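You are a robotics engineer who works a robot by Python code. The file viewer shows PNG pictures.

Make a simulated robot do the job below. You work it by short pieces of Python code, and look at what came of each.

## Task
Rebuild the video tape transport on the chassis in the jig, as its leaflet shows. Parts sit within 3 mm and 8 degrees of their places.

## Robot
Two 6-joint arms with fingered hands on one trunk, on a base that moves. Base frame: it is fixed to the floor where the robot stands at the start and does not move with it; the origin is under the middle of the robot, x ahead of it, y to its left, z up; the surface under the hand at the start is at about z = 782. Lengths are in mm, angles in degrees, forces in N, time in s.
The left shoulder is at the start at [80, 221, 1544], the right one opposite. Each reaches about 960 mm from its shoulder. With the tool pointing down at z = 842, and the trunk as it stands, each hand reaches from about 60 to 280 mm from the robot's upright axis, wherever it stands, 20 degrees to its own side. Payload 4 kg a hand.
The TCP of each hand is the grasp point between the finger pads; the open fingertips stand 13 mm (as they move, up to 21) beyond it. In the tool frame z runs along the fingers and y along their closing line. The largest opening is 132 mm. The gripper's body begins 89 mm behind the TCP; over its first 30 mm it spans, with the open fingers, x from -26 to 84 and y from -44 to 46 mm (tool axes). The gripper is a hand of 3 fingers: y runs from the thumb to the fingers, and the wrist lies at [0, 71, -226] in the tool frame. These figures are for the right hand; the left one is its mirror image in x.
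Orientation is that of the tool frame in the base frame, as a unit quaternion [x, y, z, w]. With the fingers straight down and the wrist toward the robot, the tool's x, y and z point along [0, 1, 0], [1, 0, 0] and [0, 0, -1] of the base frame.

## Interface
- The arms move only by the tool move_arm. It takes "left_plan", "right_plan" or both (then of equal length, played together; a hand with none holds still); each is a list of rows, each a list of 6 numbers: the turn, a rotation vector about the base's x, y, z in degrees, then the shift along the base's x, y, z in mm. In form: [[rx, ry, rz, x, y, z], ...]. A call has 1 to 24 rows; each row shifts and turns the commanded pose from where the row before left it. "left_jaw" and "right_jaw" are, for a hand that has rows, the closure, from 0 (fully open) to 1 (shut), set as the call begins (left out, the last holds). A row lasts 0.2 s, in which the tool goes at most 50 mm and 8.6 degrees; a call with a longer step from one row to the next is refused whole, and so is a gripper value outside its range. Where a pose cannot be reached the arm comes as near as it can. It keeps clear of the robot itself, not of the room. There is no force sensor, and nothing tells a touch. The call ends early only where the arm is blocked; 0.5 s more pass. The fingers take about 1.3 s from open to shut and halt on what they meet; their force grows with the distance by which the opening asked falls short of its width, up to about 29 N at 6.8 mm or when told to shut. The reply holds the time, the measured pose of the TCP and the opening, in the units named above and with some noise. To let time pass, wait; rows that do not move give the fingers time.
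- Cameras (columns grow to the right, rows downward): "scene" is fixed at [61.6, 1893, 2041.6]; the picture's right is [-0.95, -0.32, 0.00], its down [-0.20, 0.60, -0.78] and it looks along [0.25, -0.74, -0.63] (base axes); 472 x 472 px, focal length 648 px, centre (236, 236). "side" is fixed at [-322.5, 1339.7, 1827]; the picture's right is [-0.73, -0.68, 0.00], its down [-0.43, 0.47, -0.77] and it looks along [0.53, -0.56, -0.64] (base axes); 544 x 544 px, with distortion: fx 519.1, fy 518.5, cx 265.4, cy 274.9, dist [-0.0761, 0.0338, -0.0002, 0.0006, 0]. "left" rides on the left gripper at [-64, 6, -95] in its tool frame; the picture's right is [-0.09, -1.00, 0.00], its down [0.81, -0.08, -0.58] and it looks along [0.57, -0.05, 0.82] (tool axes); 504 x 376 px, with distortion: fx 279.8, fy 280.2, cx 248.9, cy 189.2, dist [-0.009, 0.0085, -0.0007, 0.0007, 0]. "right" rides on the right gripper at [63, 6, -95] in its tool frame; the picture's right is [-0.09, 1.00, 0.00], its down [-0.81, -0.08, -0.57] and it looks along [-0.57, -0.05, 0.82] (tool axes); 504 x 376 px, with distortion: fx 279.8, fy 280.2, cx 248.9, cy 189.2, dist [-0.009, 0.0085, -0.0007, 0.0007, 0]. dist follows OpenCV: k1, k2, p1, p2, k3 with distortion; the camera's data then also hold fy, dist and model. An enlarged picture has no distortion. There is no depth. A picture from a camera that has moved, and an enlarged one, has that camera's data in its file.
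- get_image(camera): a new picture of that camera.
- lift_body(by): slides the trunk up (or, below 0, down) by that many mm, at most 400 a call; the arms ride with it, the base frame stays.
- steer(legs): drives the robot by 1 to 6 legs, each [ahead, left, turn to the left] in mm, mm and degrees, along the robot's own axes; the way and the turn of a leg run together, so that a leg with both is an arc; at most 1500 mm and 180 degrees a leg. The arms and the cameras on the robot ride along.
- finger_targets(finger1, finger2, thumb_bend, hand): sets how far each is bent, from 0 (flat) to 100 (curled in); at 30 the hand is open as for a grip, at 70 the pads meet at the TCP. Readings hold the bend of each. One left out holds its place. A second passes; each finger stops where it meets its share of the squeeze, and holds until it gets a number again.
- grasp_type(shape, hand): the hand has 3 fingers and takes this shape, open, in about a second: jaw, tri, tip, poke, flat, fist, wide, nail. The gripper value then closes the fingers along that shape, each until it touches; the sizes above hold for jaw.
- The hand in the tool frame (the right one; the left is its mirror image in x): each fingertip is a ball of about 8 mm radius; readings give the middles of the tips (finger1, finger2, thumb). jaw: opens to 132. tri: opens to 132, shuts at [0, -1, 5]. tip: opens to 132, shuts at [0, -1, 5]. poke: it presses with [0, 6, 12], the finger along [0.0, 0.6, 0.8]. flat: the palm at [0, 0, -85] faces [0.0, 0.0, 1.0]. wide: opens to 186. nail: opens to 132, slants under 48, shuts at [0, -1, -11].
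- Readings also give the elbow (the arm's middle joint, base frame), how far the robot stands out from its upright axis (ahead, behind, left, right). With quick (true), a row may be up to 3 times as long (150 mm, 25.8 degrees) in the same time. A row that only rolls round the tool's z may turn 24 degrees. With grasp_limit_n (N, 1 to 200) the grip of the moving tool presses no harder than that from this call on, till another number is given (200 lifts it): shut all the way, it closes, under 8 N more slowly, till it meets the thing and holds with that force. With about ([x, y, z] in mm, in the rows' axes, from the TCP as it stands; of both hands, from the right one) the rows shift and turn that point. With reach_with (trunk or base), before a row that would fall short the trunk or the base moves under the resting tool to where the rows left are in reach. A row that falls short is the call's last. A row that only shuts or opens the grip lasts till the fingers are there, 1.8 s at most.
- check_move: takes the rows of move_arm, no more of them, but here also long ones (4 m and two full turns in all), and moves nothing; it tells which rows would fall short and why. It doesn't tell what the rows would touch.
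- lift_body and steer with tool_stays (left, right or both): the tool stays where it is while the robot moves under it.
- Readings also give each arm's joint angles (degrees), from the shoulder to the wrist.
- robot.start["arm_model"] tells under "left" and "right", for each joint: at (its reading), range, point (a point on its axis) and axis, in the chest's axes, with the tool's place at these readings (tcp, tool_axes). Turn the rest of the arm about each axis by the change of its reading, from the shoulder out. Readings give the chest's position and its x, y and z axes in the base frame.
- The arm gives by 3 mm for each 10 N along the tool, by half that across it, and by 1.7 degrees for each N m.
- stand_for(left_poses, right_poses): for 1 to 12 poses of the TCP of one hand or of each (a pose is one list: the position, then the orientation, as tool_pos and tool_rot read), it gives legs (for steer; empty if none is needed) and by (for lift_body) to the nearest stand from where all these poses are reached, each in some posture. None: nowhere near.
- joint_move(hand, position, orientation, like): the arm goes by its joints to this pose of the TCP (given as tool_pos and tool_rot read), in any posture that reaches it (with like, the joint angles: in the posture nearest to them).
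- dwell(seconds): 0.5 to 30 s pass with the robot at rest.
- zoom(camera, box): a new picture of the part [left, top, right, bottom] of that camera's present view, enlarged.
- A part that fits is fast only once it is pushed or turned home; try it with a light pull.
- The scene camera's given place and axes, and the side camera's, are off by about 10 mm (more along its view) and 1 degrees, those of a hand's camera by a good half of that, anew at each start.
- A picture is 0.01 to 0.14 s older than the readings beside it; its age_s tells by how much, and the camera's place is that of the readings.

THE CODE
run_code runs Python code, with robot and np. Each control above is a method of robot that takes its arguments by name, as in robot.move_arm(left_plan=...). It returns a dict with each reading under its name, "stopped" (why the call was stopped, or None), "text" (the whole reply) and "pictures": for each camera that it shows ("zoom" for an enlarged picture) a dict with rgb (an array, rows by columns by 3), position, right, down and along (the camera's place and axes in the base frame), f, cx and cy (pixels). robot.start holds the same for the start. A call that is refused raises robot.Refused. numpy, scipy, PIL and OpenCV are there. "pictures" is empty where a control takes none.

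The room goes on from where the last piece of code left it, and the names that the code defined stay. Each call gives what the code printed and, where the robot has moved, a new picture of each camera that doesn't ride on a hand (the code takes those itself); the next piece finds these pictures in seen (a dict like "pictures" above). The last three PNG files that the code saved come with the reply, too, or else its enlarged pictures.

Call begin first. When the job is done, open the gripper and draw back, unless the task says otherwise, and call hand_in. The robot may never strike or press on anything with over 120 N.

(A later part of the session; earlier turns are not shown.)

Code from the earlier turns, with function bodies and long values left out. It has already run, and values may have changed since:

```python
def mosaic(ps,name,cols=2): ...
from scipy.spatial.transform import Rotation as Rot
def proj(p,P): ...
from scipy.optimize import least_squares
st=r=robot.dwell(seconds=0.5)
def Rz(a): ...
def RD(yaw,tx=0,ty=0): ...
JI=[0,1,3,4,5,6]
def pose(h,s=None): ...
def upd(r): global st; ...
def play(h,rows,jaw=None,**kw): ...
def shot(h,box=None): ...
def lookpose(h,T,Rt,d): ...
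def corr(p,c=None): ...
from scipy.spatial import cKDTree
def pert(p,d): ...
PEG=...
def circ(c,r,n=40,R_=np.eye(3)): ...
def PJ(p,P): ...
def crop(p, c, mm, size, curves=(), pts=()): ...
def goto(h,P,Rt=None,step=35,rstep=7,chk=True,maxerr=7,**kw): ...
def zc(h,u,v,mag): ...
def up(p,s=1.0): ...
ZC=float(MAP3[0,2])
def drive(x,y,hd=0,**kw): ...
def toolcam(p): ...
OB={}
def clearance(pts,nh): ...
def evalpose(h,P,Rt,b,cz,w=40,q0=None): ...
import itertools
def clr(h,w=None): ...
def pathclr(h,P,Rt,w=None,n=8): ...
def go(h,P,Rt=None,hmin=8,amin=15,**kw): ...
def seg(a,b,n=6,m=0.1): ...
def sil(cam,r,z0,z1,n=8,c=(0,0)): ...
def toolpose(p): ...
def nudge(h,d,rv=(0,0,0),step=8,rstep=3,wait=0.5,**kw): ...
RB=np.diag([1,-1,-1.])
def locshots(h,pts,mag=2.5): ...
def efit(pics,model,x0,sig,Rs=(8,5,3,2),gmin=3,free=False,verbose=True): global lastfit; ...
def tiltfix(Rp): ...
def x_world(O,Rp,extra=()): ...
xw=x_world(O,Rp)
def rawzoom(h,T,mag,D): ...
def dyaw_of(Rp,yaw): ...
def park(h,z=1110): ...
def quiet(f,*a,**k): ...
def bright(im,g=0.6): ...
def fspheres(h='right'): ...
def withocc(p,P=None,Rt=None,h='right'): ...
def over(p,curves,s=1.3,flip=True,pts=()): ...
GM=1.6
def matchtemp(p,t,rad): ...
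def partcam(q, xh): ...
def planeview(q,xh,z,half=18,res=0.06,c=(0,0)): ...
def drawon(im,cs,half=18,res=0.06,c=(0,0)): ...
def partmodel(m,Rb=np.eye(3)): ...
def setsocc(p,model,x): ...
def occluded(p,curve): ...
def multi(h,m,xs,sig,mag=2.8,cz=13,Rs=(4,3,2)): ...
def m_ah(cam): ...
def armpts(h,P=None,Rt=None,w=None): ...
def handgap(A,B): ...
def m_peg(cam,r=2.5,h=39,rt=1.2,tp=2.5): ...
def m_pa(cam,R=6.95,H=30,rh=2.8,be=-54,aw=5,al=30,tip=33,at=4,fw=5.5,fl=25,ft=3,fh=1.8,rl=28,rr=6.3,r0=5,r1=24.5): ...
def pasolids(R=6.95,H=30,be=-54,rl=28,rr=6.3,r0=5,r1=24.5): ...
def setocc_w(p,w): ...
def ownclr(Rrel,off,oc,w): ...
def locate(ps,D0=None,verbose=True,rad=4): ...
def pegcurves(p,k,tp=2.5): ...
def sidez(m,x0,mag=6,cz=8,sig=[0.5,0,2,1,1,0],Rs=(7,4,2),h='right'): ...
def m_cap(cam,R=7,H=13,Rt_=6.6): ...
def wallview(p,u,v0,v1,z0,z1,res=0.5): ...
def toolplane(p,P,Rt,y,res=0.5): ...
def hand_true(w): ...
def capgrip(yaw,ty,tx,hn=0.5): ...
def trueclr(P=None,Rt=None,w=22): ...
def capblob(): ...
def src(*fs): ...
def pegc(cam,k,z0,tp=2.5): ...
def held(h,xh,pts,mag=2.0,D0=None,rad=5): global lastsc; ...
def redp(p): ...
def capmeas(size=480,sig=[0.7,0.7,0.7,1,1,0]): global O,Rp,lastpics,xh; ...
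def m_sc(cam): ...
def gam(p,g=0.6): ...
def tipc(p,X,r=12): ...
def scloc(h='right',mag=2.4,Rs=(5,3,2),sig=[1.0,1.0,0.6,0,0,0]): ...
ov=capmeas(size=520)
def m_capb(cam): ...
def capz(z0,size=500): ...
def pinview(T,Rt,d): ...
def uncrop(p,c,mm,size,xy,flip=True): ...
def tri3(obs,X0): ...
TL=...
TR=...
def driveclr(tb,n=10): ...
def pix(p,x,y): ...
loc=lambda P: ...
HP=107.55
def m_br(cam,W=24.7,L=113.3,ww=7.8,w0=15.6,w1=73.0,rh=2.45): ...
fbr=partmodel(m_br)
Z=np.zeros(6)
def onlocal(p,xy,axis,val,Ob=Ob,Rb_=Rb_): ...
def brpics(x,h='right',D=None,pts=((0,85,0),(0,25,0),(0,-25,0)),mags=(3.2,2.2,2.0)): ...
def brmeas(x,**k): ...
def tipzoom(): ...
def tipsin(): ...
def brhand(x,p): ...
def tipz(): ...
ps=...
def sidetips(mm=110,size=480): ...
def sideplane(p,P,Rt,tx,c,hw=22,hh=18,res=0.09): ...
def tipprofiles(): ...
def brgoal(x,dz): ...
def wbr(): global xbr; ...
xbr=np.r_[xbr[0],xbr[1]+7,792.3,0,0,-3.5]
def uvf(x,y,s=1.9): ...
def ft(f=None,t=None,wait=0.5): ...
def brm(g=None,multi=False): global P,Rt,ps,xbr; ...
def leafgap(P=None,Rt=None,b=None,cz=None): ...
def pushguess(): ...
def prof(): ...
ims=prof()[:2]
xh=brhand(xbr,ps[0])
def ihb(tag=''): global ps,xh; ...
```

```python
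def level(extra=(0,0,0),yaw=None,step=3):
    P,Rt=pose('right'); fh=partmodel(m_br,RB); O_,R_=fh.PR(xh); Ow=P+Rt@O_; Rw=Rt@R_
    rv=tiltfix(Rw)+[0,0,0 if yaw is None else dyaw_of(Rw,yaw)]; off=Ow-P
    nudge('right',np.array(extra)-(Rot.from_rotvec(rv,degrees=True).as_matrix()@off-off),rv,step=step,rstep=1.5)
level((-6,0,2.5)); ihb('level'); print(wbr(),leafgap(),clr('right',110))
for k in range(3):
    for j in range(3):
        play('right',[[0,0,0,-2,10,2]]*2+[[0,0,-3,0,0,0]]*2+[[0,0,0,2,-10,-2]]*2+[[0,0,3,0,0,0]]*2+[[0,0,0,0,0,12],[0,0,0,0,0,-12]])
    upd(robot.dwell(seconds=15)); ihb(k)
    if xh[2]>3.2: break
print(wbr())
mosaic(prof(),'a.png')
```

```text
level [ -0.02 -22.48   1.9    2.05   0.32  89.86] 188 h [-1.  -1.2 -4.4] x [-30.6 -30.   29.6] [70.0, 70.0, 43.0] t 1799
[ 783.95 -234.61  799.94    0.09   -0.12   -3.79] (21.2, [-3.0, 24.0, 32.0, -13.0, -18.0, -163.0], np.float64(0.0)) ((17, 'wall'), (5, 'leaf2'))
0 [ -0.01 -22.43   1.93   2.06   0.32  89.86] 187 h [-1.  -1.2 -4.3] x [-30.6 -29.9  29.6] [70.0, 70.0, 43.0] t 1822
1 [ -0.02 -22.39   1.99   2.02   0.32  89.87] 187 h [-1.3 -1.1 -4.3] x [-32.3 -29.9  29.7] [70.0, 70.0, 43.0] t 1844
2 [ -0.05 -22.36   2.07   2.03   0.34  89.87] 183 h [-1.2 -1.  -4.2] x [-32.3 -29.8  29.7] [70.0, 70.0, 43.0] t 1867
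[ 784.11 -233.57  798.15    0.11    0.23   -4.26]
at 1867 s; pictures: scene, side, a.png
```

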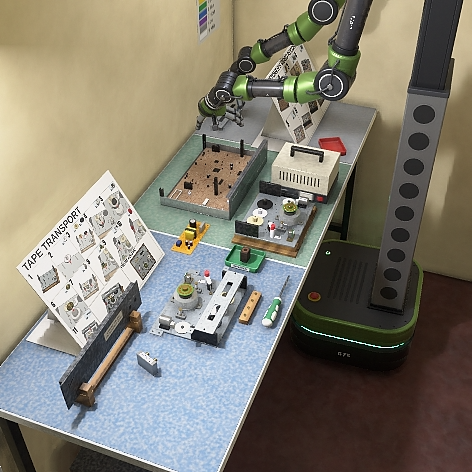

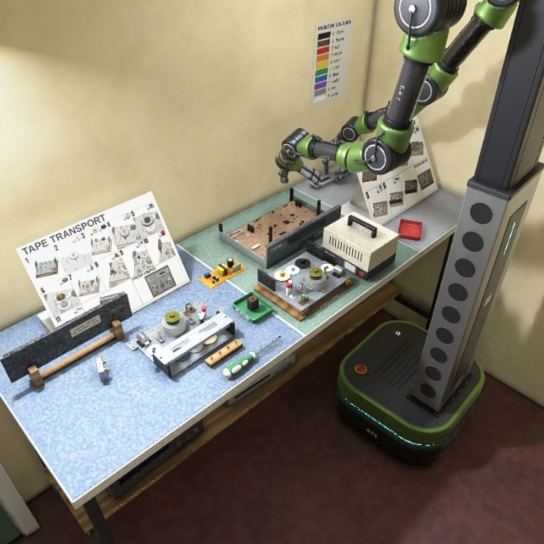

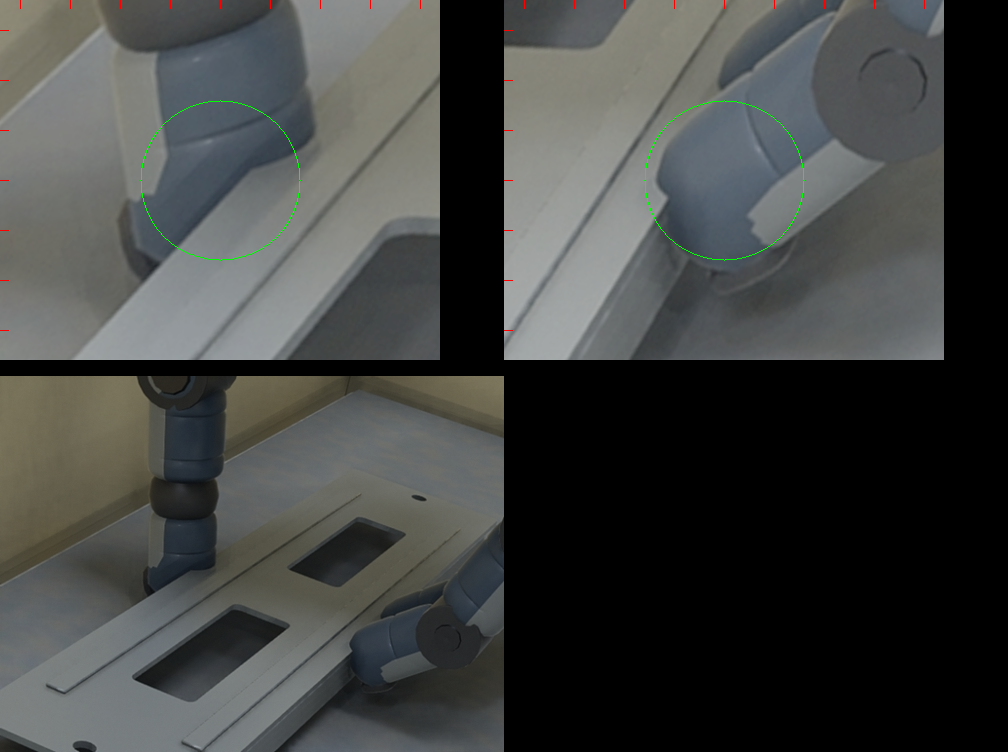

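```python
BC0=(TL+TR)/2; YB=-np.degrees(np.arctan2(*(TL-TR)[:2])); print(BC0,YB)
fhb=partmodel(m_br,RB)
def tcp_b(c,yaw,tilt=(0,0)):
    O_,R_=fhb.PR(xh); Rw=Rot.from_rotvec([tilt[0],tilt[1],0],degrees=True).as_matrix()@Rz(yaw); Rt=Rw@R_.T; return np.array(c)-Rt@O_,Rt
ZB=860.4+1.6
Pf,Rf=tcp_b([BC0[0],BC0[1],ZB],YB); print(Pf)
Rl=RD(-165,0,37); Tl=np.array([TL[0],TL[1]-20,860.])
out=[]
for bx in (-70,-45,-20,0):
  for by in (440,480,510,543,580):
    for cz in (1530,1560,1580):
        b=(bx,by,0); r=evalpose('right',Pf,Rf,b,cz,50,np.array(st['right_joint angles'])[JI])
        if r is None: continue
        r2=evalpose('right',Pf+[0,0,150],Rf,b,cz,50,r['q'])
        bestl=None
        for yw,tx,ty in itertools.product((-175,-165),(-15,0),(32,40)):
            Rl=RD(yw,tx,ty); l=evalpose('left',lookpose('left',Tl,Rl,300),Rl,b,cz,100,np.array(st['left_joint angles'])[JI])
            if l and (bestl is None or min(l['mg']*3,l['hand'][0])>bestl[0]): bestl=(min(l['mg']*3,l['hand'][0]),(yw,tx,ty),l['mg'],l['hand'])
        if r2 and bestl: out.append((min(r['mg'],r2['mg'],bestl[0]/3,abs(r['q'][4])-10),b,cz,np.round(r['q']),r['mg'],r2['mg'],r['hand'],r['arm'],bestl[1:]))
out.sort(key=lambda t:-t[0])
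for o in out[:12]: print(*o)
```

```text
[484.34 367.42 866.44] -3.439563457315404
[462.1  368.67 864.86]
12.1 (-20, 480, 0) 1530 [ -19.   -3.   89.  -17.  -52. -151.] 20.6 13.0 (7, 'stator') (166, 'stator') ((-165, -15, 32), 12.1, (68, 'ref'))
12.0 (-45, 480, 0) 1530 [ -18.    1.   85.  -17.  -51. -153.] 19.3 12.0 (7, 'stator') (166, 'stator') ((-165, -15, 32), 12.4, (68, 'ref'))
11.699999999999998 (0, 480, 0) 1530 [ -20.   -6.   92.  -18.  -52. -150.] 21.9 14.0 (7, 'stator') (166, 'stator') ((-165, -15, 32), 11.7, (68, 'ref'))
11.3 (0, 510, 0) 1580 [ -15.   -5.   82.  -17.  -42. -153.] 19.1 11.3 (7, 'stator') (166, 'stator') ((-165, -15, 32), 13.9, (68, 'ref'))
11.2 (-70, 480, 0) 1530 [ -16.    5.   80.  -16.  -50. -154.] 18.2 11.2 (7, 'stator') (166, 'stator') ((-165, -15, 32), 12.5, (68, 'ref'))
10.5 (0, 510, 0) 1560 [ -15.   -6.   87.  -16.  -46. -154.] 17.7 10.5 (7, 'stator') (166, 'stator') ((-165, -15, 32), 15.4, (68, 'ref'))
10.4 (-20, 510, 0) 1580 [ -14.   -2.   79.  -16.  -42. -154.] 18.0 10.4 (7, 'stator') (166, 'stator') ((-165, -15, 32), 14.0, (68, 'ref'))
10.3 (-70, 480, 0) 1560 [ -16.    6.   73.  -18.  -45. -152.] 20.3 12.3 (7, 'stator') (166, 'stator') ((-165, -15, 32), 10.3, (68, 'ref'))
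10.2 (-45, 480, 0) 1560 [ -18.    2.   78.  -18.  -46. -151.] 21.4 13.2 (7, 'stator') (166, 'stator') ((-165, -15, 32), 10.2, (68, 'ref'))
9.9 (-20, 480, 0) 1560 [ -19.   -2.   82.  -19.  -47. -149.] 22.7 14.3 (7, 'stator') (166, 'stator') ((-165, -15, 32), 9.9, (68, 'ref'))
9.7 (-20, 510, 0) 1560 [ -14.   -3.   84.  -15.  -45. -155.] 16.6 9.7 (7, 'stator') (166, 'stator') ((-165, -15, 32), 15.4, (68, 'ref'))
9.5 (-45, 510, 0) 1580 [ -13.    2.   75.  -16.  -41. -155.] 16.9 9.5 (7, 'stator') (166, 'stator') ((-165, -15, 32), 13.9, (68, 'ref'))
at 1867 s; pictures: none, as the robot has not moved
```

```python
PLP=np.array([[x_,y_,z_] for x_ in(-25,0,25) for y_ in np.linspace(-114,114,13) for z_ in(0,-10)])
def plateclr(P,Rt):
    O_,R_=fhb.PR(xh); W=P+(O_+PLP@R_.T)@Rt.T; pts=np.c_[W,np.zeros(len(W))]; return clearance(np.r_[pts,pts[:1]],len(pts))[0]
def gob(c,yaw,step=15,rstep=3,dry=False,pmin=15):
    P1,R1=tcp_b(c,yaw); P0,R0_=pose('right'); rv=Rot.from_matrix(R1@R0_.T).as_rotvec()
    seq=[(P0+(P1-P0)*k/8,Rot.from_rotvec(rv*k/8).as_matrix()@R0_) for k in range(1,9)]
    pc=min(plateclr(*s) for s in seq); lg=min(leafgap(*s)[0] for s in seq); hc=pathclr('right',P1,R1,w=90)
    print('plate',pc,'leafgap',lg,hc)
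    if dry: return
    if pc[0]<pmin or lg<10 or hc[0][0]<5 or hc[2]<1: raise Exception('clearance')
    goto('right',P1,R1,step=step,rstep=rstep)
print(go('left',[680,120,1040],RD(-150,-5,20))); print(park('left'))
gob([784,-234,880],-8,step=10); ihb('a')
gob([775,-234,1000],-14); ihb('b')
gob([765,-234,1110],-20); ihb('c'); print(st['right_joint angles'],pose('right')[0])
gob([640,-225,1110],-22,dry=True)
```

```text
((63, 'case'), (181, 'leaf2'), 20.6)
((122, 'leaf2'), (220, 'stab'), 13.5)
plate (42, 'wall') leafgap 23.5 ((19, 'wall'), (11, 'leaf2'), 8.6)
a [  0.31 -22.39   1.97   1.83   0.4   89.91] 191 h [-1.4 -1.3 -4.2] x [-32.3 -29.9  29.7] [70.0, 70.0, 43.0] t 1873
plate (40, 'wall') leafgap 61.5 ((20, 'wall'), (56, 'leaf2'), 9.3)
b [  0.25 -22.38   2.12   2.     0.46  89.88] 180 h [-1.2 -1.  -4.1] x [-32.3 -31.4  29.7] [70.0, 70.0, 43.0] t 1875
plate (39, 'wall') leafgap 145.7 ((31, 'wall'), (122, 'wall'), 12.5)
c [  0.18 -22.38   2.14   2.03   0.45  89.91] 178 h [-1.1 -1.  -4.1] x [-32.3 -31.4  29.7] [70.0, 70.0, 43.0] t 1878
[-6.0, 11.4, 0.0, 105.4, -16.2, -81.9, -157.3] [ 746.2 -224.3 1112.9]
plate (50, 'leaf2') leafgap 181.7 ((51, 'leaf2'), (140, 'wall'), 15.2)
at 1877 s; pictures: scene, side, 4342_zoom.png, 4343_zoom.png, 4344_zoom.png
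```

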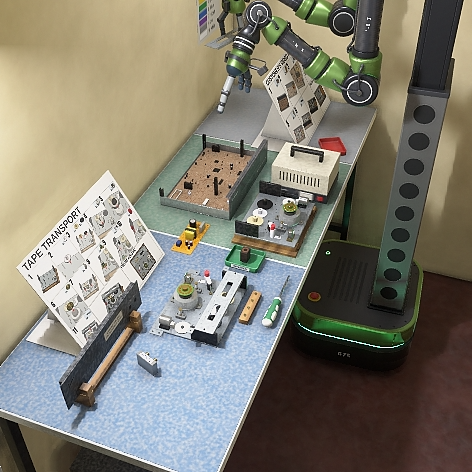

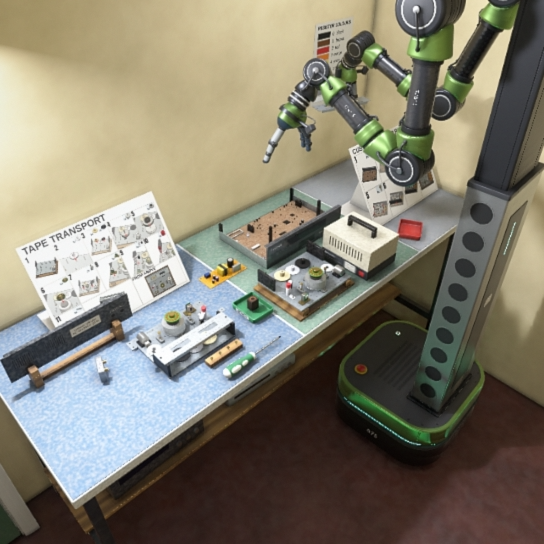

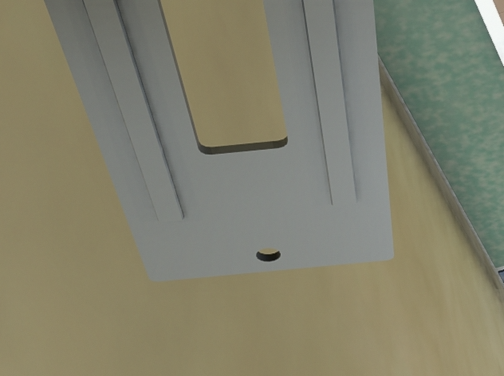

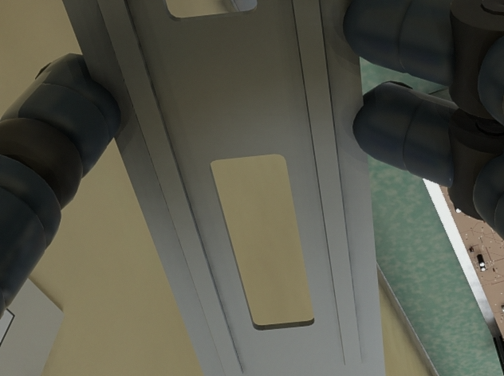

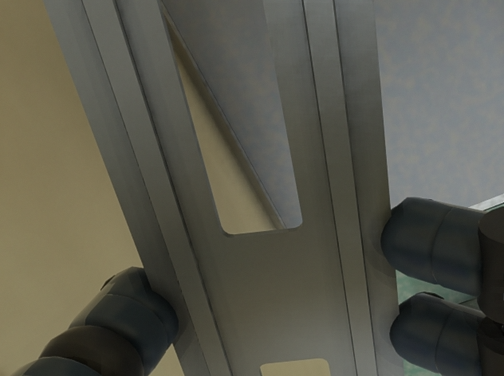

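```python
gob([665,-195,1115],-22)
print(driveclr((0,0))); drive(0,0); ihb('d')
print(driveclr((-5,505))); drive(-5,505); upd(robot.dwell(seconds=0.5)); ihb('e'); print(wbr(),st['right_joint angles'])
mosaic([up(shot('right'),1.5)],'a.png',1)
```

```text
plate (50, 'wall') leafgap 180.7 ((51, 'wall'), (137, 'wall'), 15.7)
[('left', (219, 'stab'), (233, 'stab')), ('right', (54, 'leaf2'), (159, 'wall'))]
base [-0.8  3.1 -0.3] [0.1, 2.3, 1580.6]
d [  0.23 -22.36   1.96   1.83   0.39  89.92] 184 h [-1.4 -1.2 -4.2] x [-32.3 -31.3  29.7] [70.0, 70.0, 43.0] t 1882
[('left', (244, 'stab'), (319, 'stab')), ('right', (109, 'leaf2'), (223, 'wall'))]
base [ -3.3 509.4  -0.4] [-2.1, 514.1, 1581.4]
e [ -0.27 -22.35   2.04   2.13   0.28  89.89] 205 h [-1.2 -1.  -4.3] x [-32.3 -31.3  29.7] [70.0, 70.0, 43.0] t 1885
[ 484.18  333.04 1115.28   -0.08   -0.1   -22.53] [-14.1, -1.7, 0.0, 122.3, -21.6, -88.6, -149.7]
at 1885 s; pictures: scene, side, a.png
```

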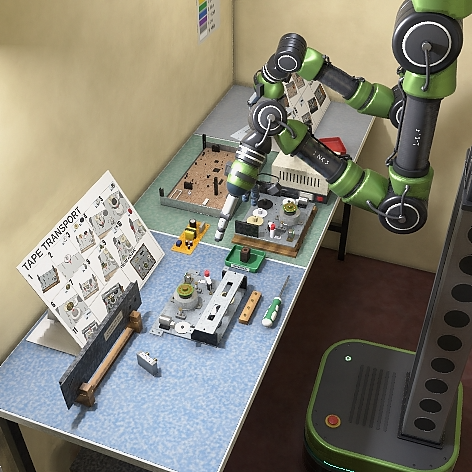

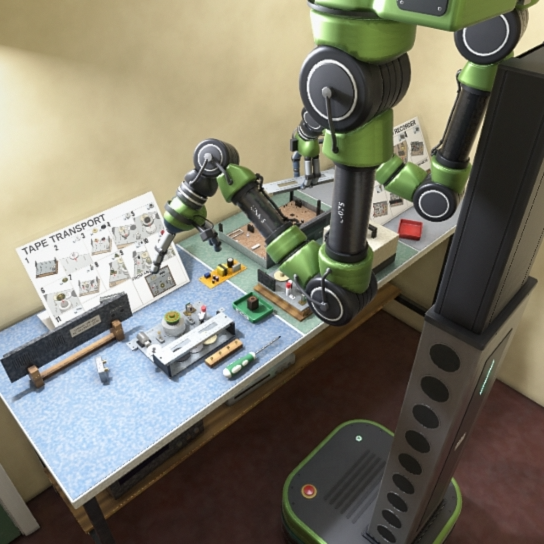

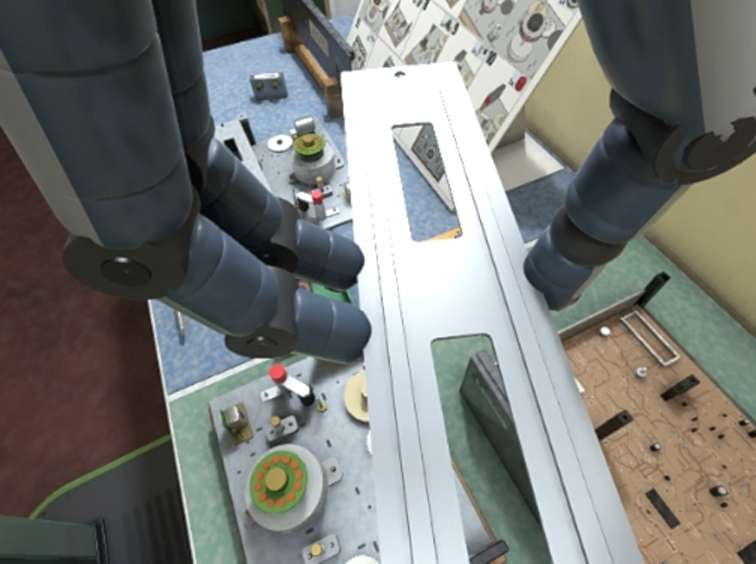

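```python
gob([BC0[0],BC0[1],1000],-10,step=20)
gob([BC0[0],BC0[1],912],YB,step=15,pmin=10)
Rl=RD(-167,-15,33); Pl=lookpose('left',Tl,Rl,300); print(Pl,handgap(armpts('left',Pl,Rl),armpts('right')))
print(go('left',[420,720,1060],RD(-140,-5,22)))
print(go('left',Pl,Rl)); upd(robot.dwell(seconds=0.5))
fl_,pl_=locshots('left',[[430,340,ZC],[430,430,ZC]],3); Dl,n=locate(pl_,rad=8)
fr,pr_=locshots('right',[[420,420,ZC],[430,350,ZC]],2.0); Dr,n=locate(pr_,rad=5)
mosaic([up(fl_),up(fr),up(rawzoom('left',TL+[0,0,15],3.5,Dl)),up(rawzoom('left',TR+[0,0,15],6,Dl))],'a.png')
```

```text
plate (109, 'stab') leafgap 465.6 ((115, 'stator'), (283, 'stab'), 20.3)
plate (40, 'jig') leafgap 433.6 ((31, 'stator'), (216, 'stator'), 15.9)
[460.87 624.44 928.37] 195
((205, 'ref'), (402, 'tools'), 14.6)
((61, 'ref'), (245, 'ref'), 9.5)
locate n 9 [2, 7, 10, 12, 13, 17, 19, 24, 25] D [-0.02 -0.03 -0.05 -0.7  -0.37  0.95] rms 0.67 sd [0.21 0.31 0.33]
locate n 5 [4, 16, 17, 20, 25] D [ 0.54 -0.25 -0.26 -0.06  1.04  1.43] rms 0.7 sd [0.39 0.28 0.3 ]
at 1893 s; pictures: scene, side, a.png
```

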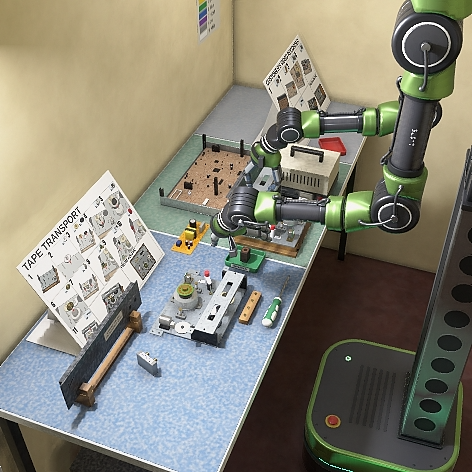

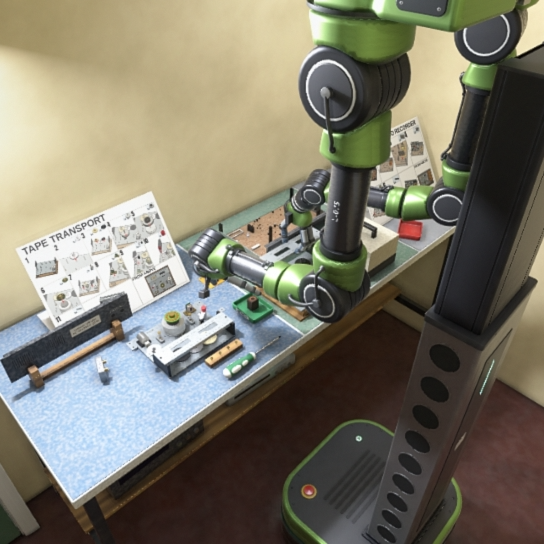

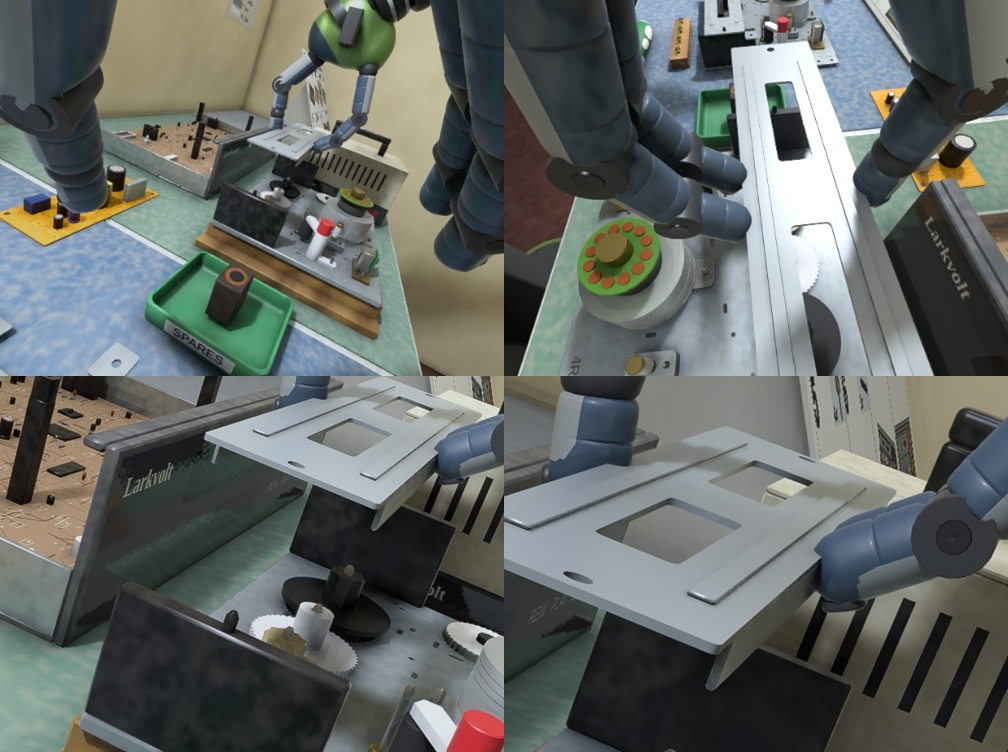

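```python
nudge('right',[0,0,30],[0,0,0],step=15)
def pinc(p,T_):
    cam=p['position']; return [circ(T_,1.0,14)]+[seg(s[0],s[-1],6,0) for s in sil(cam,2.0,860.4,T_[2]-2,6,c=T_[:2])]
fl_,pl_=locshots('left',[[430,340,ZC],[430,430,ZC]],3); Dl,n=locate(pl_,Dl,rad=2)
qL=rawzoom('left',TL,6,Dl); qR=rawzoom('left',TR,6,Dl)
mosaic([bright(crop(q_,T_-[0,0,2],16,480,pinc(q_,T_))[::-1,::-1]) if False else (255*(crop(q_,T_-[0,0,2],16,480,pinc(q_,T_))[::-1,::-1]/255.)**0.55).astype(np.uint8) for q_,T_ in ((qL,TL),(qR,TR))],'a.png')
```

```text
locate n 9 [2, 7, 12, 13, 16, 17, 19, 24, 25] D [-0.05  0.01 -0.06 -0.64 -0.24  0.9 ] rms 0.66 sd [0.21 0.31 0.33]
at 1895 s; pictures: scene, side, a.png
```

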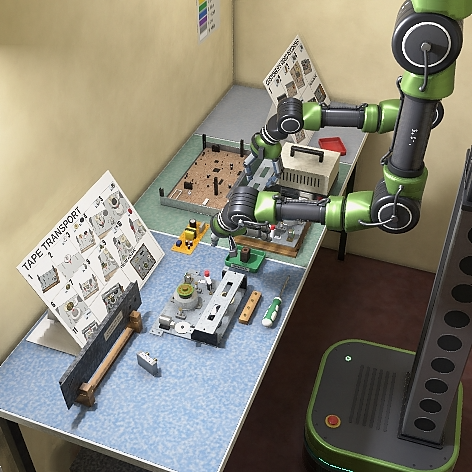

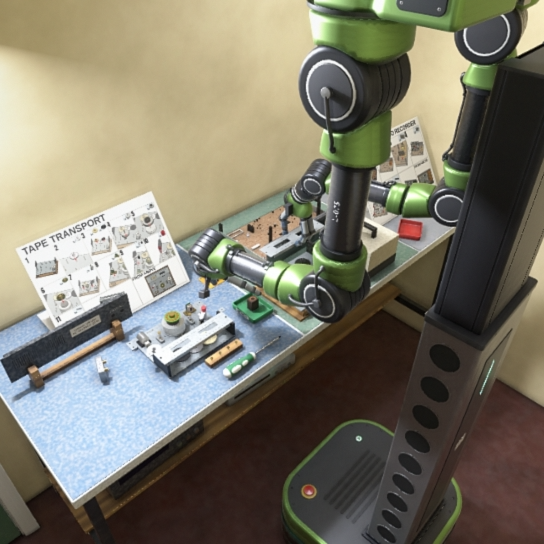

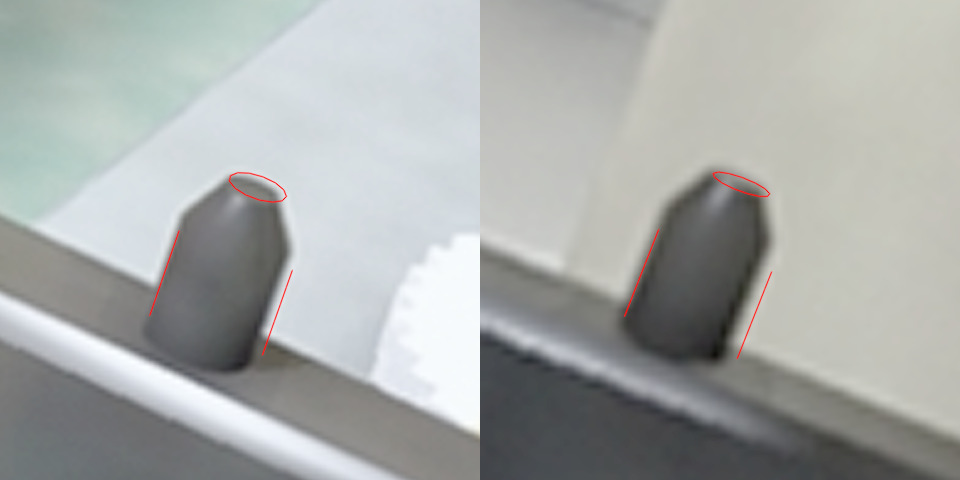

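```python
def brboth(show=True):
    global xw,Dr
    ihb('  hand')
    fr,pr_=locshots('right',[[420,420,ZC],[430,350,ZC]],2.0)
    try: Dr,n=quiet(locate,pr_,rad=4)
    except Exception as e: Dr,n=np.zeros(6),0
    if n<4 or np.linalg.norm(Dr[3:])>4: Dr=np.zeros(6)
    P,Rt=toolpose(pert(fr,Dr)); O_,R_=fhb.PR(xh); xr=x_world(P+Rt@O_,Rt@R_,[]); Ow,Rw=fbr.PR(xr)
    qs=[rawzoom('left',Ow+Rw@[0,95,0],5,Dl),rawzoom('left',Ow+Rw@[0,-30,0],6,Dl)]
    for q_ in qs: withocc(q_,P,Rt,'right')
    best=None
    for dx,dz in itertools.product((0,-1.2,1.2),(0,-1.2,1.2)):
        x,_=efit(qs,fbr,xr+[dx,0,dz,0,0,0],[1.5,0.4,1.5,0.4,0.4,0.5],Rs=(7,5,3,2),gmin=GM,verbose=False)
        if best is None or lastfit['inl']>best[0]: best=(lastfit['inl'],x)
    xw=best[1]
    for nm,x in (('right n=%d'%n,xr),('left inl=%d'%best[0],xw)):
        Ow,Rw=fbr.PR(x); print(nm,x,'holeL-tip',Ow+Rw@[0,HP,0]-TL,'holeR-tip',Ow+Rw@[0,-HP,0]-TR)
    g=lambda im:(255*(im/255.)**0.75).astype(np.uint8)
    return [over(qs[0],fbr(xw,qs[0])+pinc(qs[0],TL),s=1),over(qs[1],fbr(xw,qs[1]),s=1)]
gob([BC0[0],BC0[1],880],YB,step=12,pmin=5); upd(robot.dwell(seconds=0.5))
ov=brboth(); mosaic(ov+[up(shot('right'))],'a.png')
```

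```text
plate (8, 'jig') leafgap 428.2 ((4, 'stator'), (184, 'stator'), 14.9)
Traceback (most recent call last):
  File "code291", line 20, in <module>
    gob([BC0[0],BC0[1],880],YB,step=12,pmin=5); upd(robot.dwell(seconds=0.5))
    ~~~^^^^^^^^^^^^^^^^^^^^^^^^^^^^^^^^^^^^^^^
  File "code287", line 10, in gob
    if pc[0]<pmin or lg<10 or hc[0][0]<5 or hc[2]<1: raise Exception('clearance')
                                                     ^^^^^^^^^^^^^^^^^^^^^^^^^^^^
Exception: clearance
at 1895 s; pictures: none, as the robot has not moved
```

```python
def realclr(P,Rt):
    S=fspheres('right'); W=P+S[:,:3]@Rt.T; out=[]
    for k in ('stator','up','low','beige','black','gear','case','p_drumf','p_capstan','guideL','guideR','jig'):
        d,_=cKDTree(OB[k]).query(W); out.append((round(float(np.min(d-S[:,3])),1),k))
    return sorted(out)[:4]
print(realclr(*tcp_b([BC0[0],BC0[1],ZB],YB)))
goto('right',*tcp_b([BC0[0],BC0[1],880],YB),step=12,rstep=2); upd(robot.dwell(seconds=0.5))
ov=brboth(); mosaic(ov+[up(shot('right'))],'a.png')
```

```text
[(23.0, 'stator'), (23.6, 'gear'), (24.7, 'up'), (30.5, 'beige')]
  hand [ -0.24 -22.35   1.99   1.96   0.3   89.91] 204 h [-1.3 -1.1 -4.2] x [-32.3 -31.3  29.7] [70.0, 70.0, 43.0] t 1897
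right n=4 [483.47 366.18 879.04   0.27  -0.28  -3.53] holeL-tip [-0.7  -1.29 13.07] holeR-tip [-1.04 -1.17 12.13]
left inl=401 [483.88 366.72 878.98  -0.    -0.01  -3.52] holeL-tip [-0.31 -0.76 12.48] holeR-tip [-0.6  -0.64 12.61]
at 1897 s; pictures: scene, side, a.png
```

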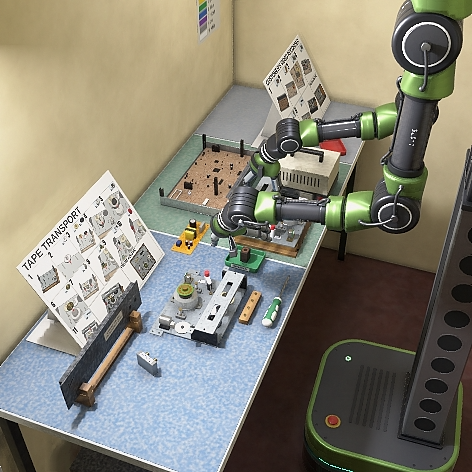

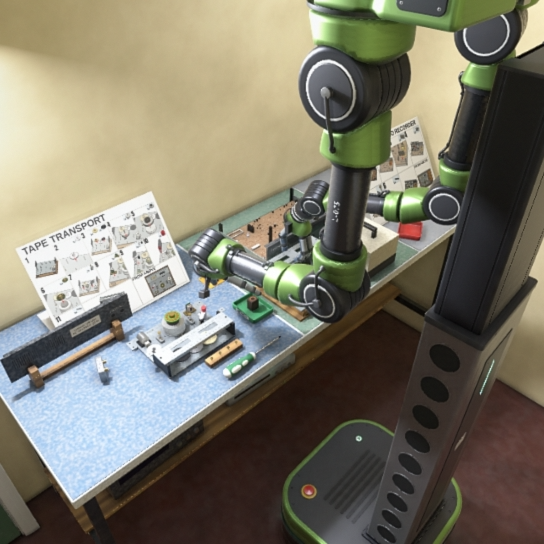

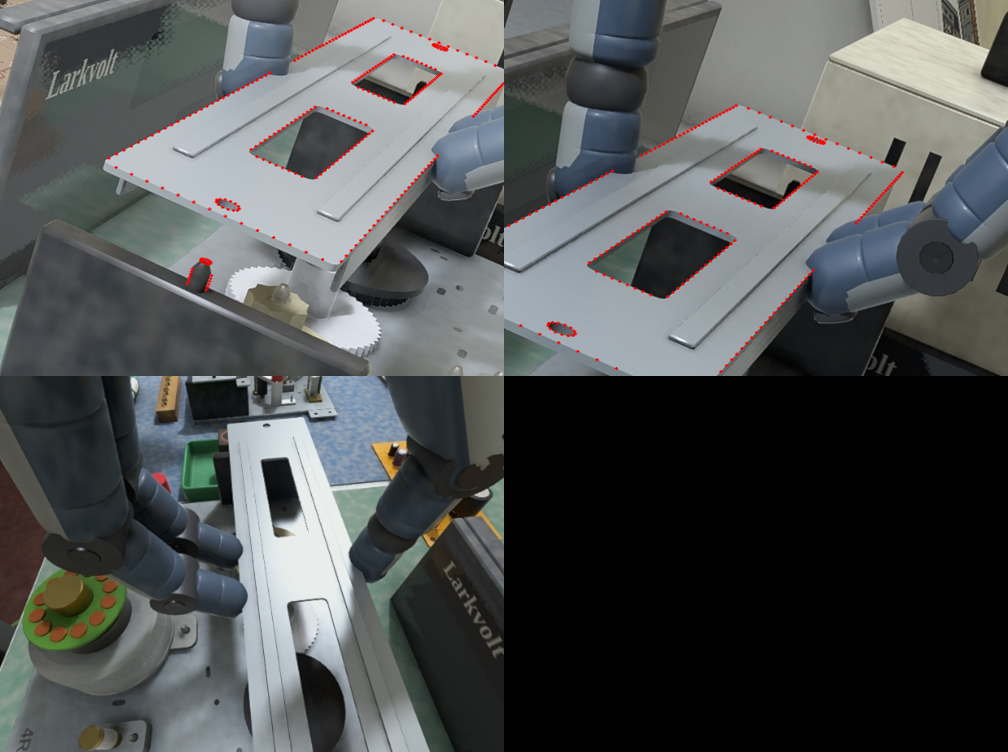

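```python
def toward(z,ycorr=None,gain=1.0):
    Ow,Rw=fbr.PR(xw); P,Rt=pose('right'); e=np.r_[BC0[0]+0.15-Ow[0],BC0[1]-Ow[1]+(ycorr or 0),z-Ow[2]]; e[:2]*=gain
    rv=(tiltfix(Rw)+[0,0,YB-xw[5]])*gain; off=Ow-P
    nudge('right',e-(Rot.from_rotvec(rv,degrees=True).as_matrix()@off-off),rv,step=3)
toward(870.2,0.2); ov=brboth(); mosaic(ov,'a.png')
```

```text
hand [ -0.16 -22.34   1.96   1.95   0.28  89.91] 209 h [-1.4 -1.1 -4.3] x [-32.3 -31.3  29.7] [70.0, 70.0, 43.0] t 1899
right n=3 [484.62 365.48 869.73   0.    -0.04  -3.32] holeL-tip [ 0.05 -1.97  3.24] holeR-tip [ 0.51 -1.9   3.36]
left inl=393 [483.82 367.23 870.45  -0.01  -0.03  -3.52] holeL-tip [-0.37 -0.25  3.92] holeR-tip [-0.67 -0.13  4.1 ]
at 1899 s; pictures: scene, side, a.png
```

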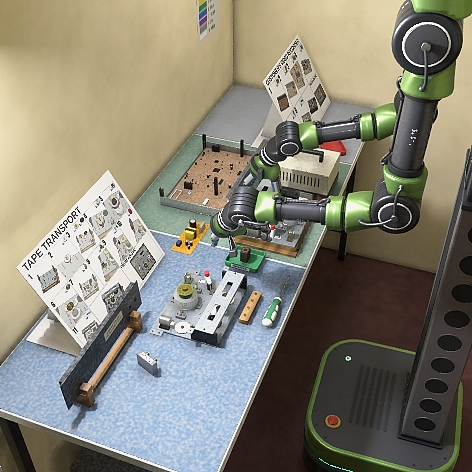

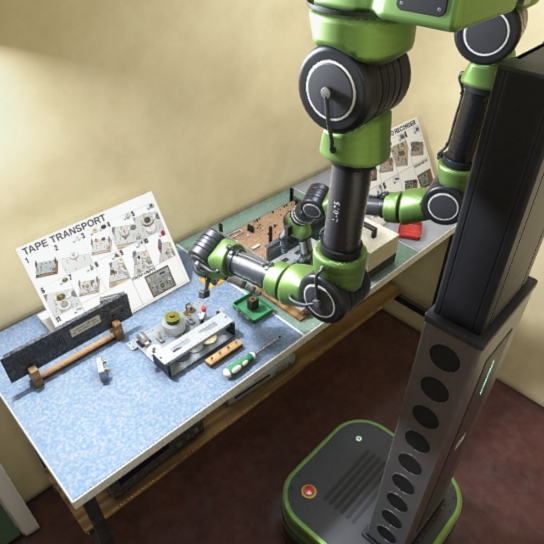

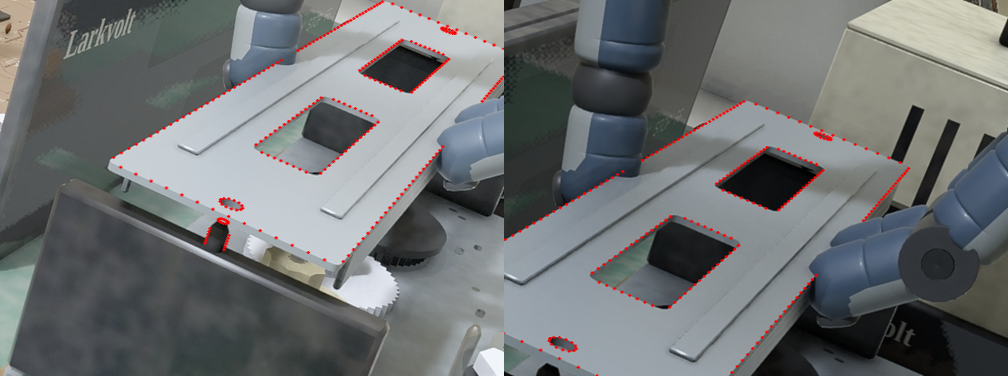

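```python
fr=corr(shot('right')); keys=['drumf','black','gRf','gRn']
ims=[]; pk={}
for k in keys:
    g=PEG[k]; X=np.array([g[0],g[1],ZC+g[3]]); p=rawzoom('right',X,5,Z); pk[k]=(p,X)
    ims.append((255*(crop(p,X,20,400,[circ(X,g[2]/2,14)])[::-1,::-1]/255.)**0.7).astype(np.uint8))
mosaic(ims+[up(fr)[:400,:500]],'a.png',3)
```

```text
at 1899 s; pictures: a.png
```

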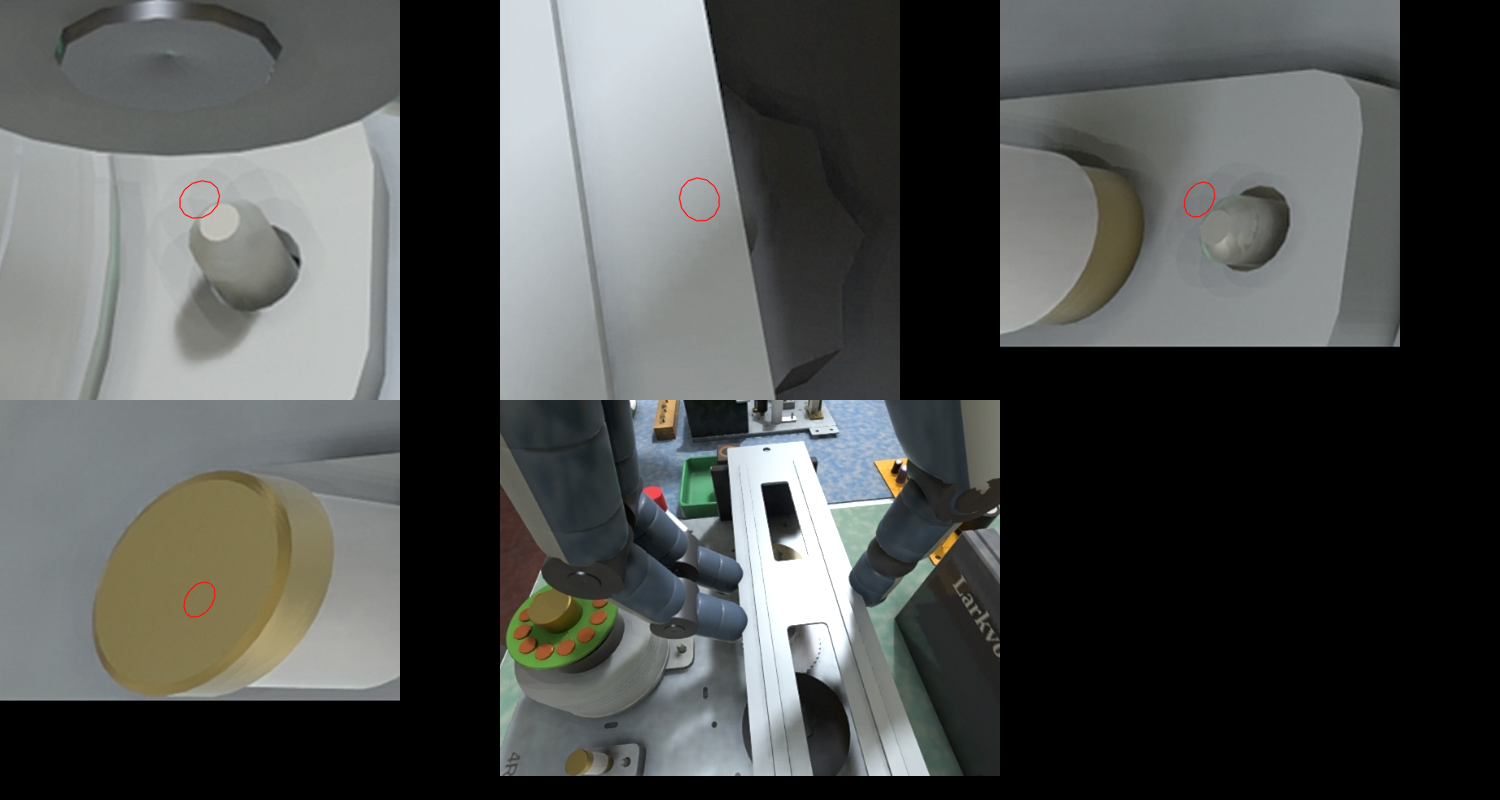

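```python
obs=[(pk['drumf'][0],pk['drumf'][1],uncrop(pk['drumf'][0],pk['drumf'][1],20,400,(219,221))),(pk['gRf'][0],pk['gRf'][1],uncrop(pk['gRf'][0],pk['gRf'][1],20,400,(217,223)))]
O_,R_=fhb.PR(xh)
def plate_of(D):
    P,Rt=toolpose(pert(fr,D)); return x_world(P+Rt@O_,Rt@R_,[])
def f(D):
    r=[(PJ(pert(p,D),X)[0]-uv)/p['f']*150/0.1 for p,X,uv in obs]; x=plate_of(D)
    return np.r_[np.concatenate(r),(x[2]-xw[2])/0.3,(x[0]-xw[0])/0.2,(x[3:6]-xw[3:6])/0.1]
o=least_squares(f,np.zeros(6)); print(o.x,o.fun,plate_of(o.x),plate_of(o.x)[:2]-BC0[:2])
```

```text
[ 0.02 -0.03 -0.12 -0.79  1.01  0.53] [ 0.97 -0.04 -0.78 -0.05 -0.57  0.03  0.35 -0.35  0.85] [483.83 366.44 870.28   0.02  -0.07  -3.44] [-0.51 -0.98]
at 1899 s; pictures: none, as the robot has not moved
```

```python
YO=0.6   # left-camera y reads this much high against the right camera
toward(869.3,YO); ov=brboth(); mosaic(ov,'a.png')
```

```text
hand [ -0.19 -22.33   1.92   1.93   0.25  89.9 ] 215 h [-1.4 -1.2 -4.3] x [-32.3 -31.3  29.7] [70.0, 70.0, 43.0] t 1900
right n=4 [485.02 367.28 868.55   0.25   0.12  -3.23] holeL-tip [ 0.29 -0.16  2.51] holeR-tip [ 1.07 -0.11  1.72]
left inl=391 [485.32 367.38 869.48  -0.01  -0.04  -3.51] holeL-tip [ 1.11 -0.09  2.96] holeR-tip [0.85 0.02 3.13]
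at 1900 s; pictures: scene, side, a.png
```

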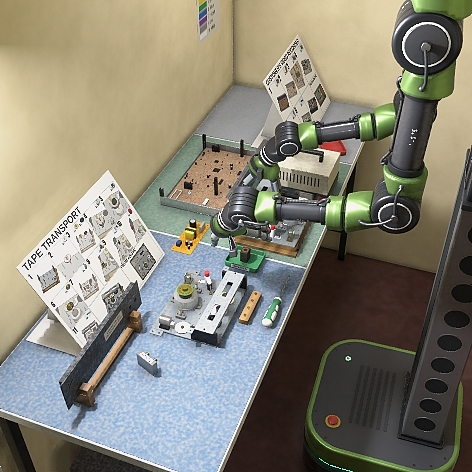

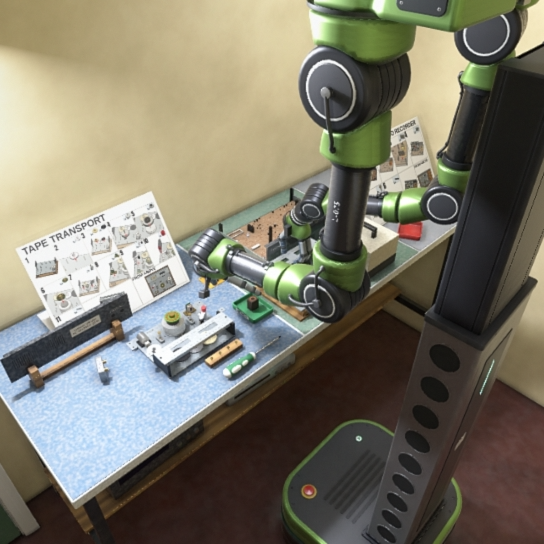

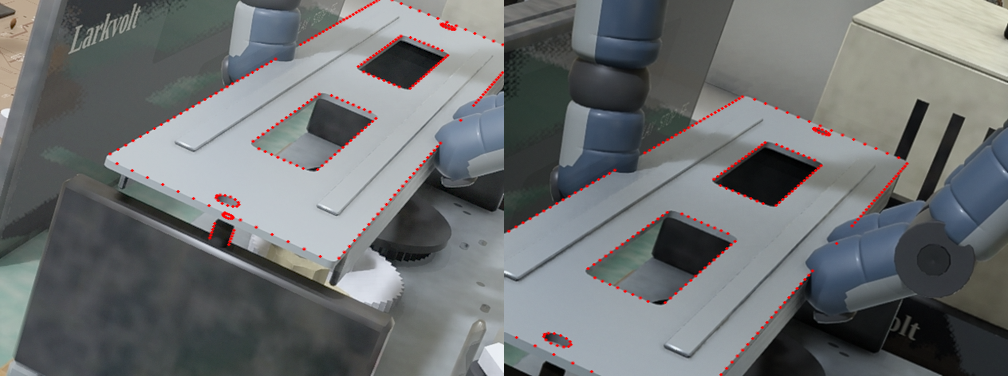

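```python
for i in range(4):
    toward(868.7,0.3,gain=0.7); ov=brboth()
    e=xw[:2]-BC0[:2]-[0.15,0.3]
    if abs(e[0])<0.4 and abs(e[1])<0.55 and abs(xw[5]-YB)<0.15: break
mosaic(ov,'a.png')
```

```text
hand [ -0.15 -22.34   1.94   1.98   0.27  89.91] 208 h [-1.4 -1.1 -4.3] x [-32.3 -31.3  29.7] [70.0, 70.0, 43.0] t 1901
right n=4 [485.14 366.87 867.5    0.31   0.13  -3.34] holeL-tip [ 0.61 -0.59  1.56] holeR-tip [ 0.99 -0.51  0.57]
left inl=361 [485.35 367.   868.48  -0.04  -0.12  -3.51] holeL-tip [ 1.15 -0.48  1.91] holeR-tip [ 0.88 -0.36  2.18]
  hand [ -0.07 -22.33   1.91   1.87   0.28  89.9 ] 196 h [-1.5 -1.2 -4.3] x [-32.3 -31.3  29.7] [70.0, 70.0, 43.0] t 1902
right n=3 [485.47 366.24 868.26   0.57   0.33  -3.37] holeL-tip [ 1.   -1.22  2.79] holeR-tip [ 1.27 -1.13  0.85]
left inl=375 [484.97 367.91 868.45   0.45   0.15  -3.52] holeL-tip [0.77 0.43 2.76] holeR-tip [0.48 0.56 1.25]
  hand [ -0.15 -22.33   1.94   1.96   0.28  89.9 ] 200 h [-1.4 -1.2 -4.3] x [-32.3 -31.3  29.7] [70.0, 70.0, 43.0] t 1903
right n=3 [484.   366.64 868.08   0.05   0.21  -3.35] holeL-tip [-0.51 -0.81  1.65] holeR-tip [-0.17 -0.74  1.65]
left inl=392 [484.68 368.34 869.31  -0.01   0.19  -3.52] holeL-tip [0.5  0.86 2.77] holeR-tip [0.19 0.98 2.98]
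  hand [ -0.18 -22.34   1.93   1.95   0.26  89.9 ] 203 h [-1.4 -1.2 -4.3] x [-32.3 -31.3  29.7] [70.0, 70.0, 43.0] t 1904
right n=4 [483.35 367.11 867.95   0.59   0.16  -3.43] holeL-tip [-1.01 -0.36  2.53] holeR-tip [-0.97 -0.25  0.5 ]
left inl=356 [483.68 367.83 868.34  -0.03   0.09  -3.52] holeL-tip [-0.52  0.35  1.78] holeR-tip [-0.8   0.47  2.04]
at 1904 s; pictures: scene, side, a.png
```

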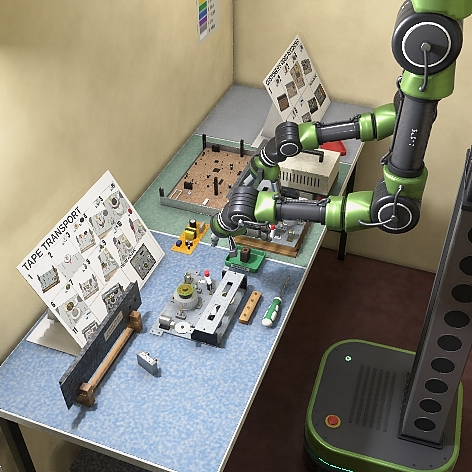

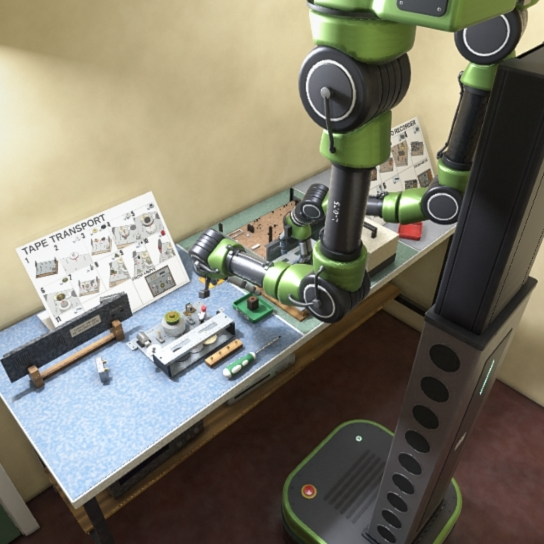

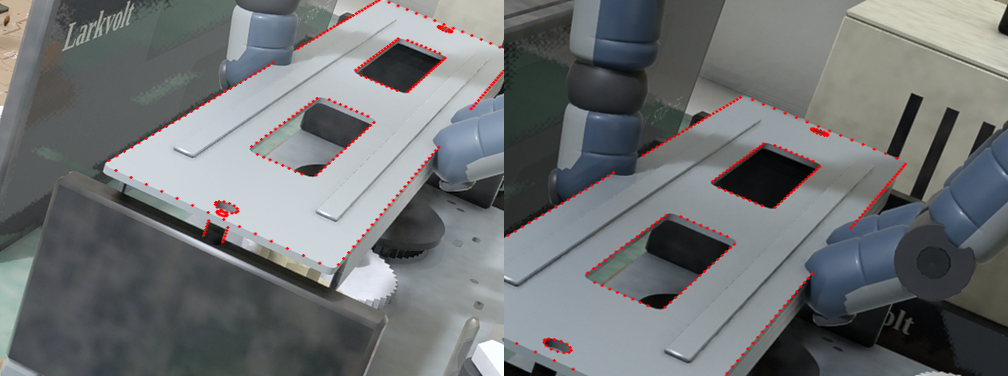

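```python
nudge('right',[0.5,0,0],[0,0,0],step=1,wait=0); nudge('right',[0,0,-1.5],[0,0,0],step=0.75); ov=brboth()
def holes(size=420):
    ims=[]
    for T_ in (TL,TR):
        q_=rawzoom('left',T_,6,Dl); ims.append(crop(q_,T_-[0,0,3],26,size)[::-1,::-1])
    q_=rawzoom('right',TL,6,Z); ims.append(crop(q_,TL-[0,0,3],26,size)[::-1,::-1]); return ims
mosaic(holes(),'a.png',3)
```

```text
hand [ -0.11 -22.33   1.91   1.9    0.27  89.9 ] 205 h [-1.5 -1.2 -4.3] x [-32.3 -31.3  29.7] [70.0, 70.0, 43.0] t 1906
right n=4 [484.   366.87 867.17   0.37   0.13  -3.48] holeL-tip [-0.27 -0.6   1.34] holeR-tip [-0.41 -0.49  0.13]
left inl=381 [484.28 367.32 867.24  -0.03   0.06  -3.52] holeL-tip [ 0.09 -0.16  0.67] holeR-tip [-0.22 -0.04  0.93]
at 1906 s; pictures: scene, side, a.png
```

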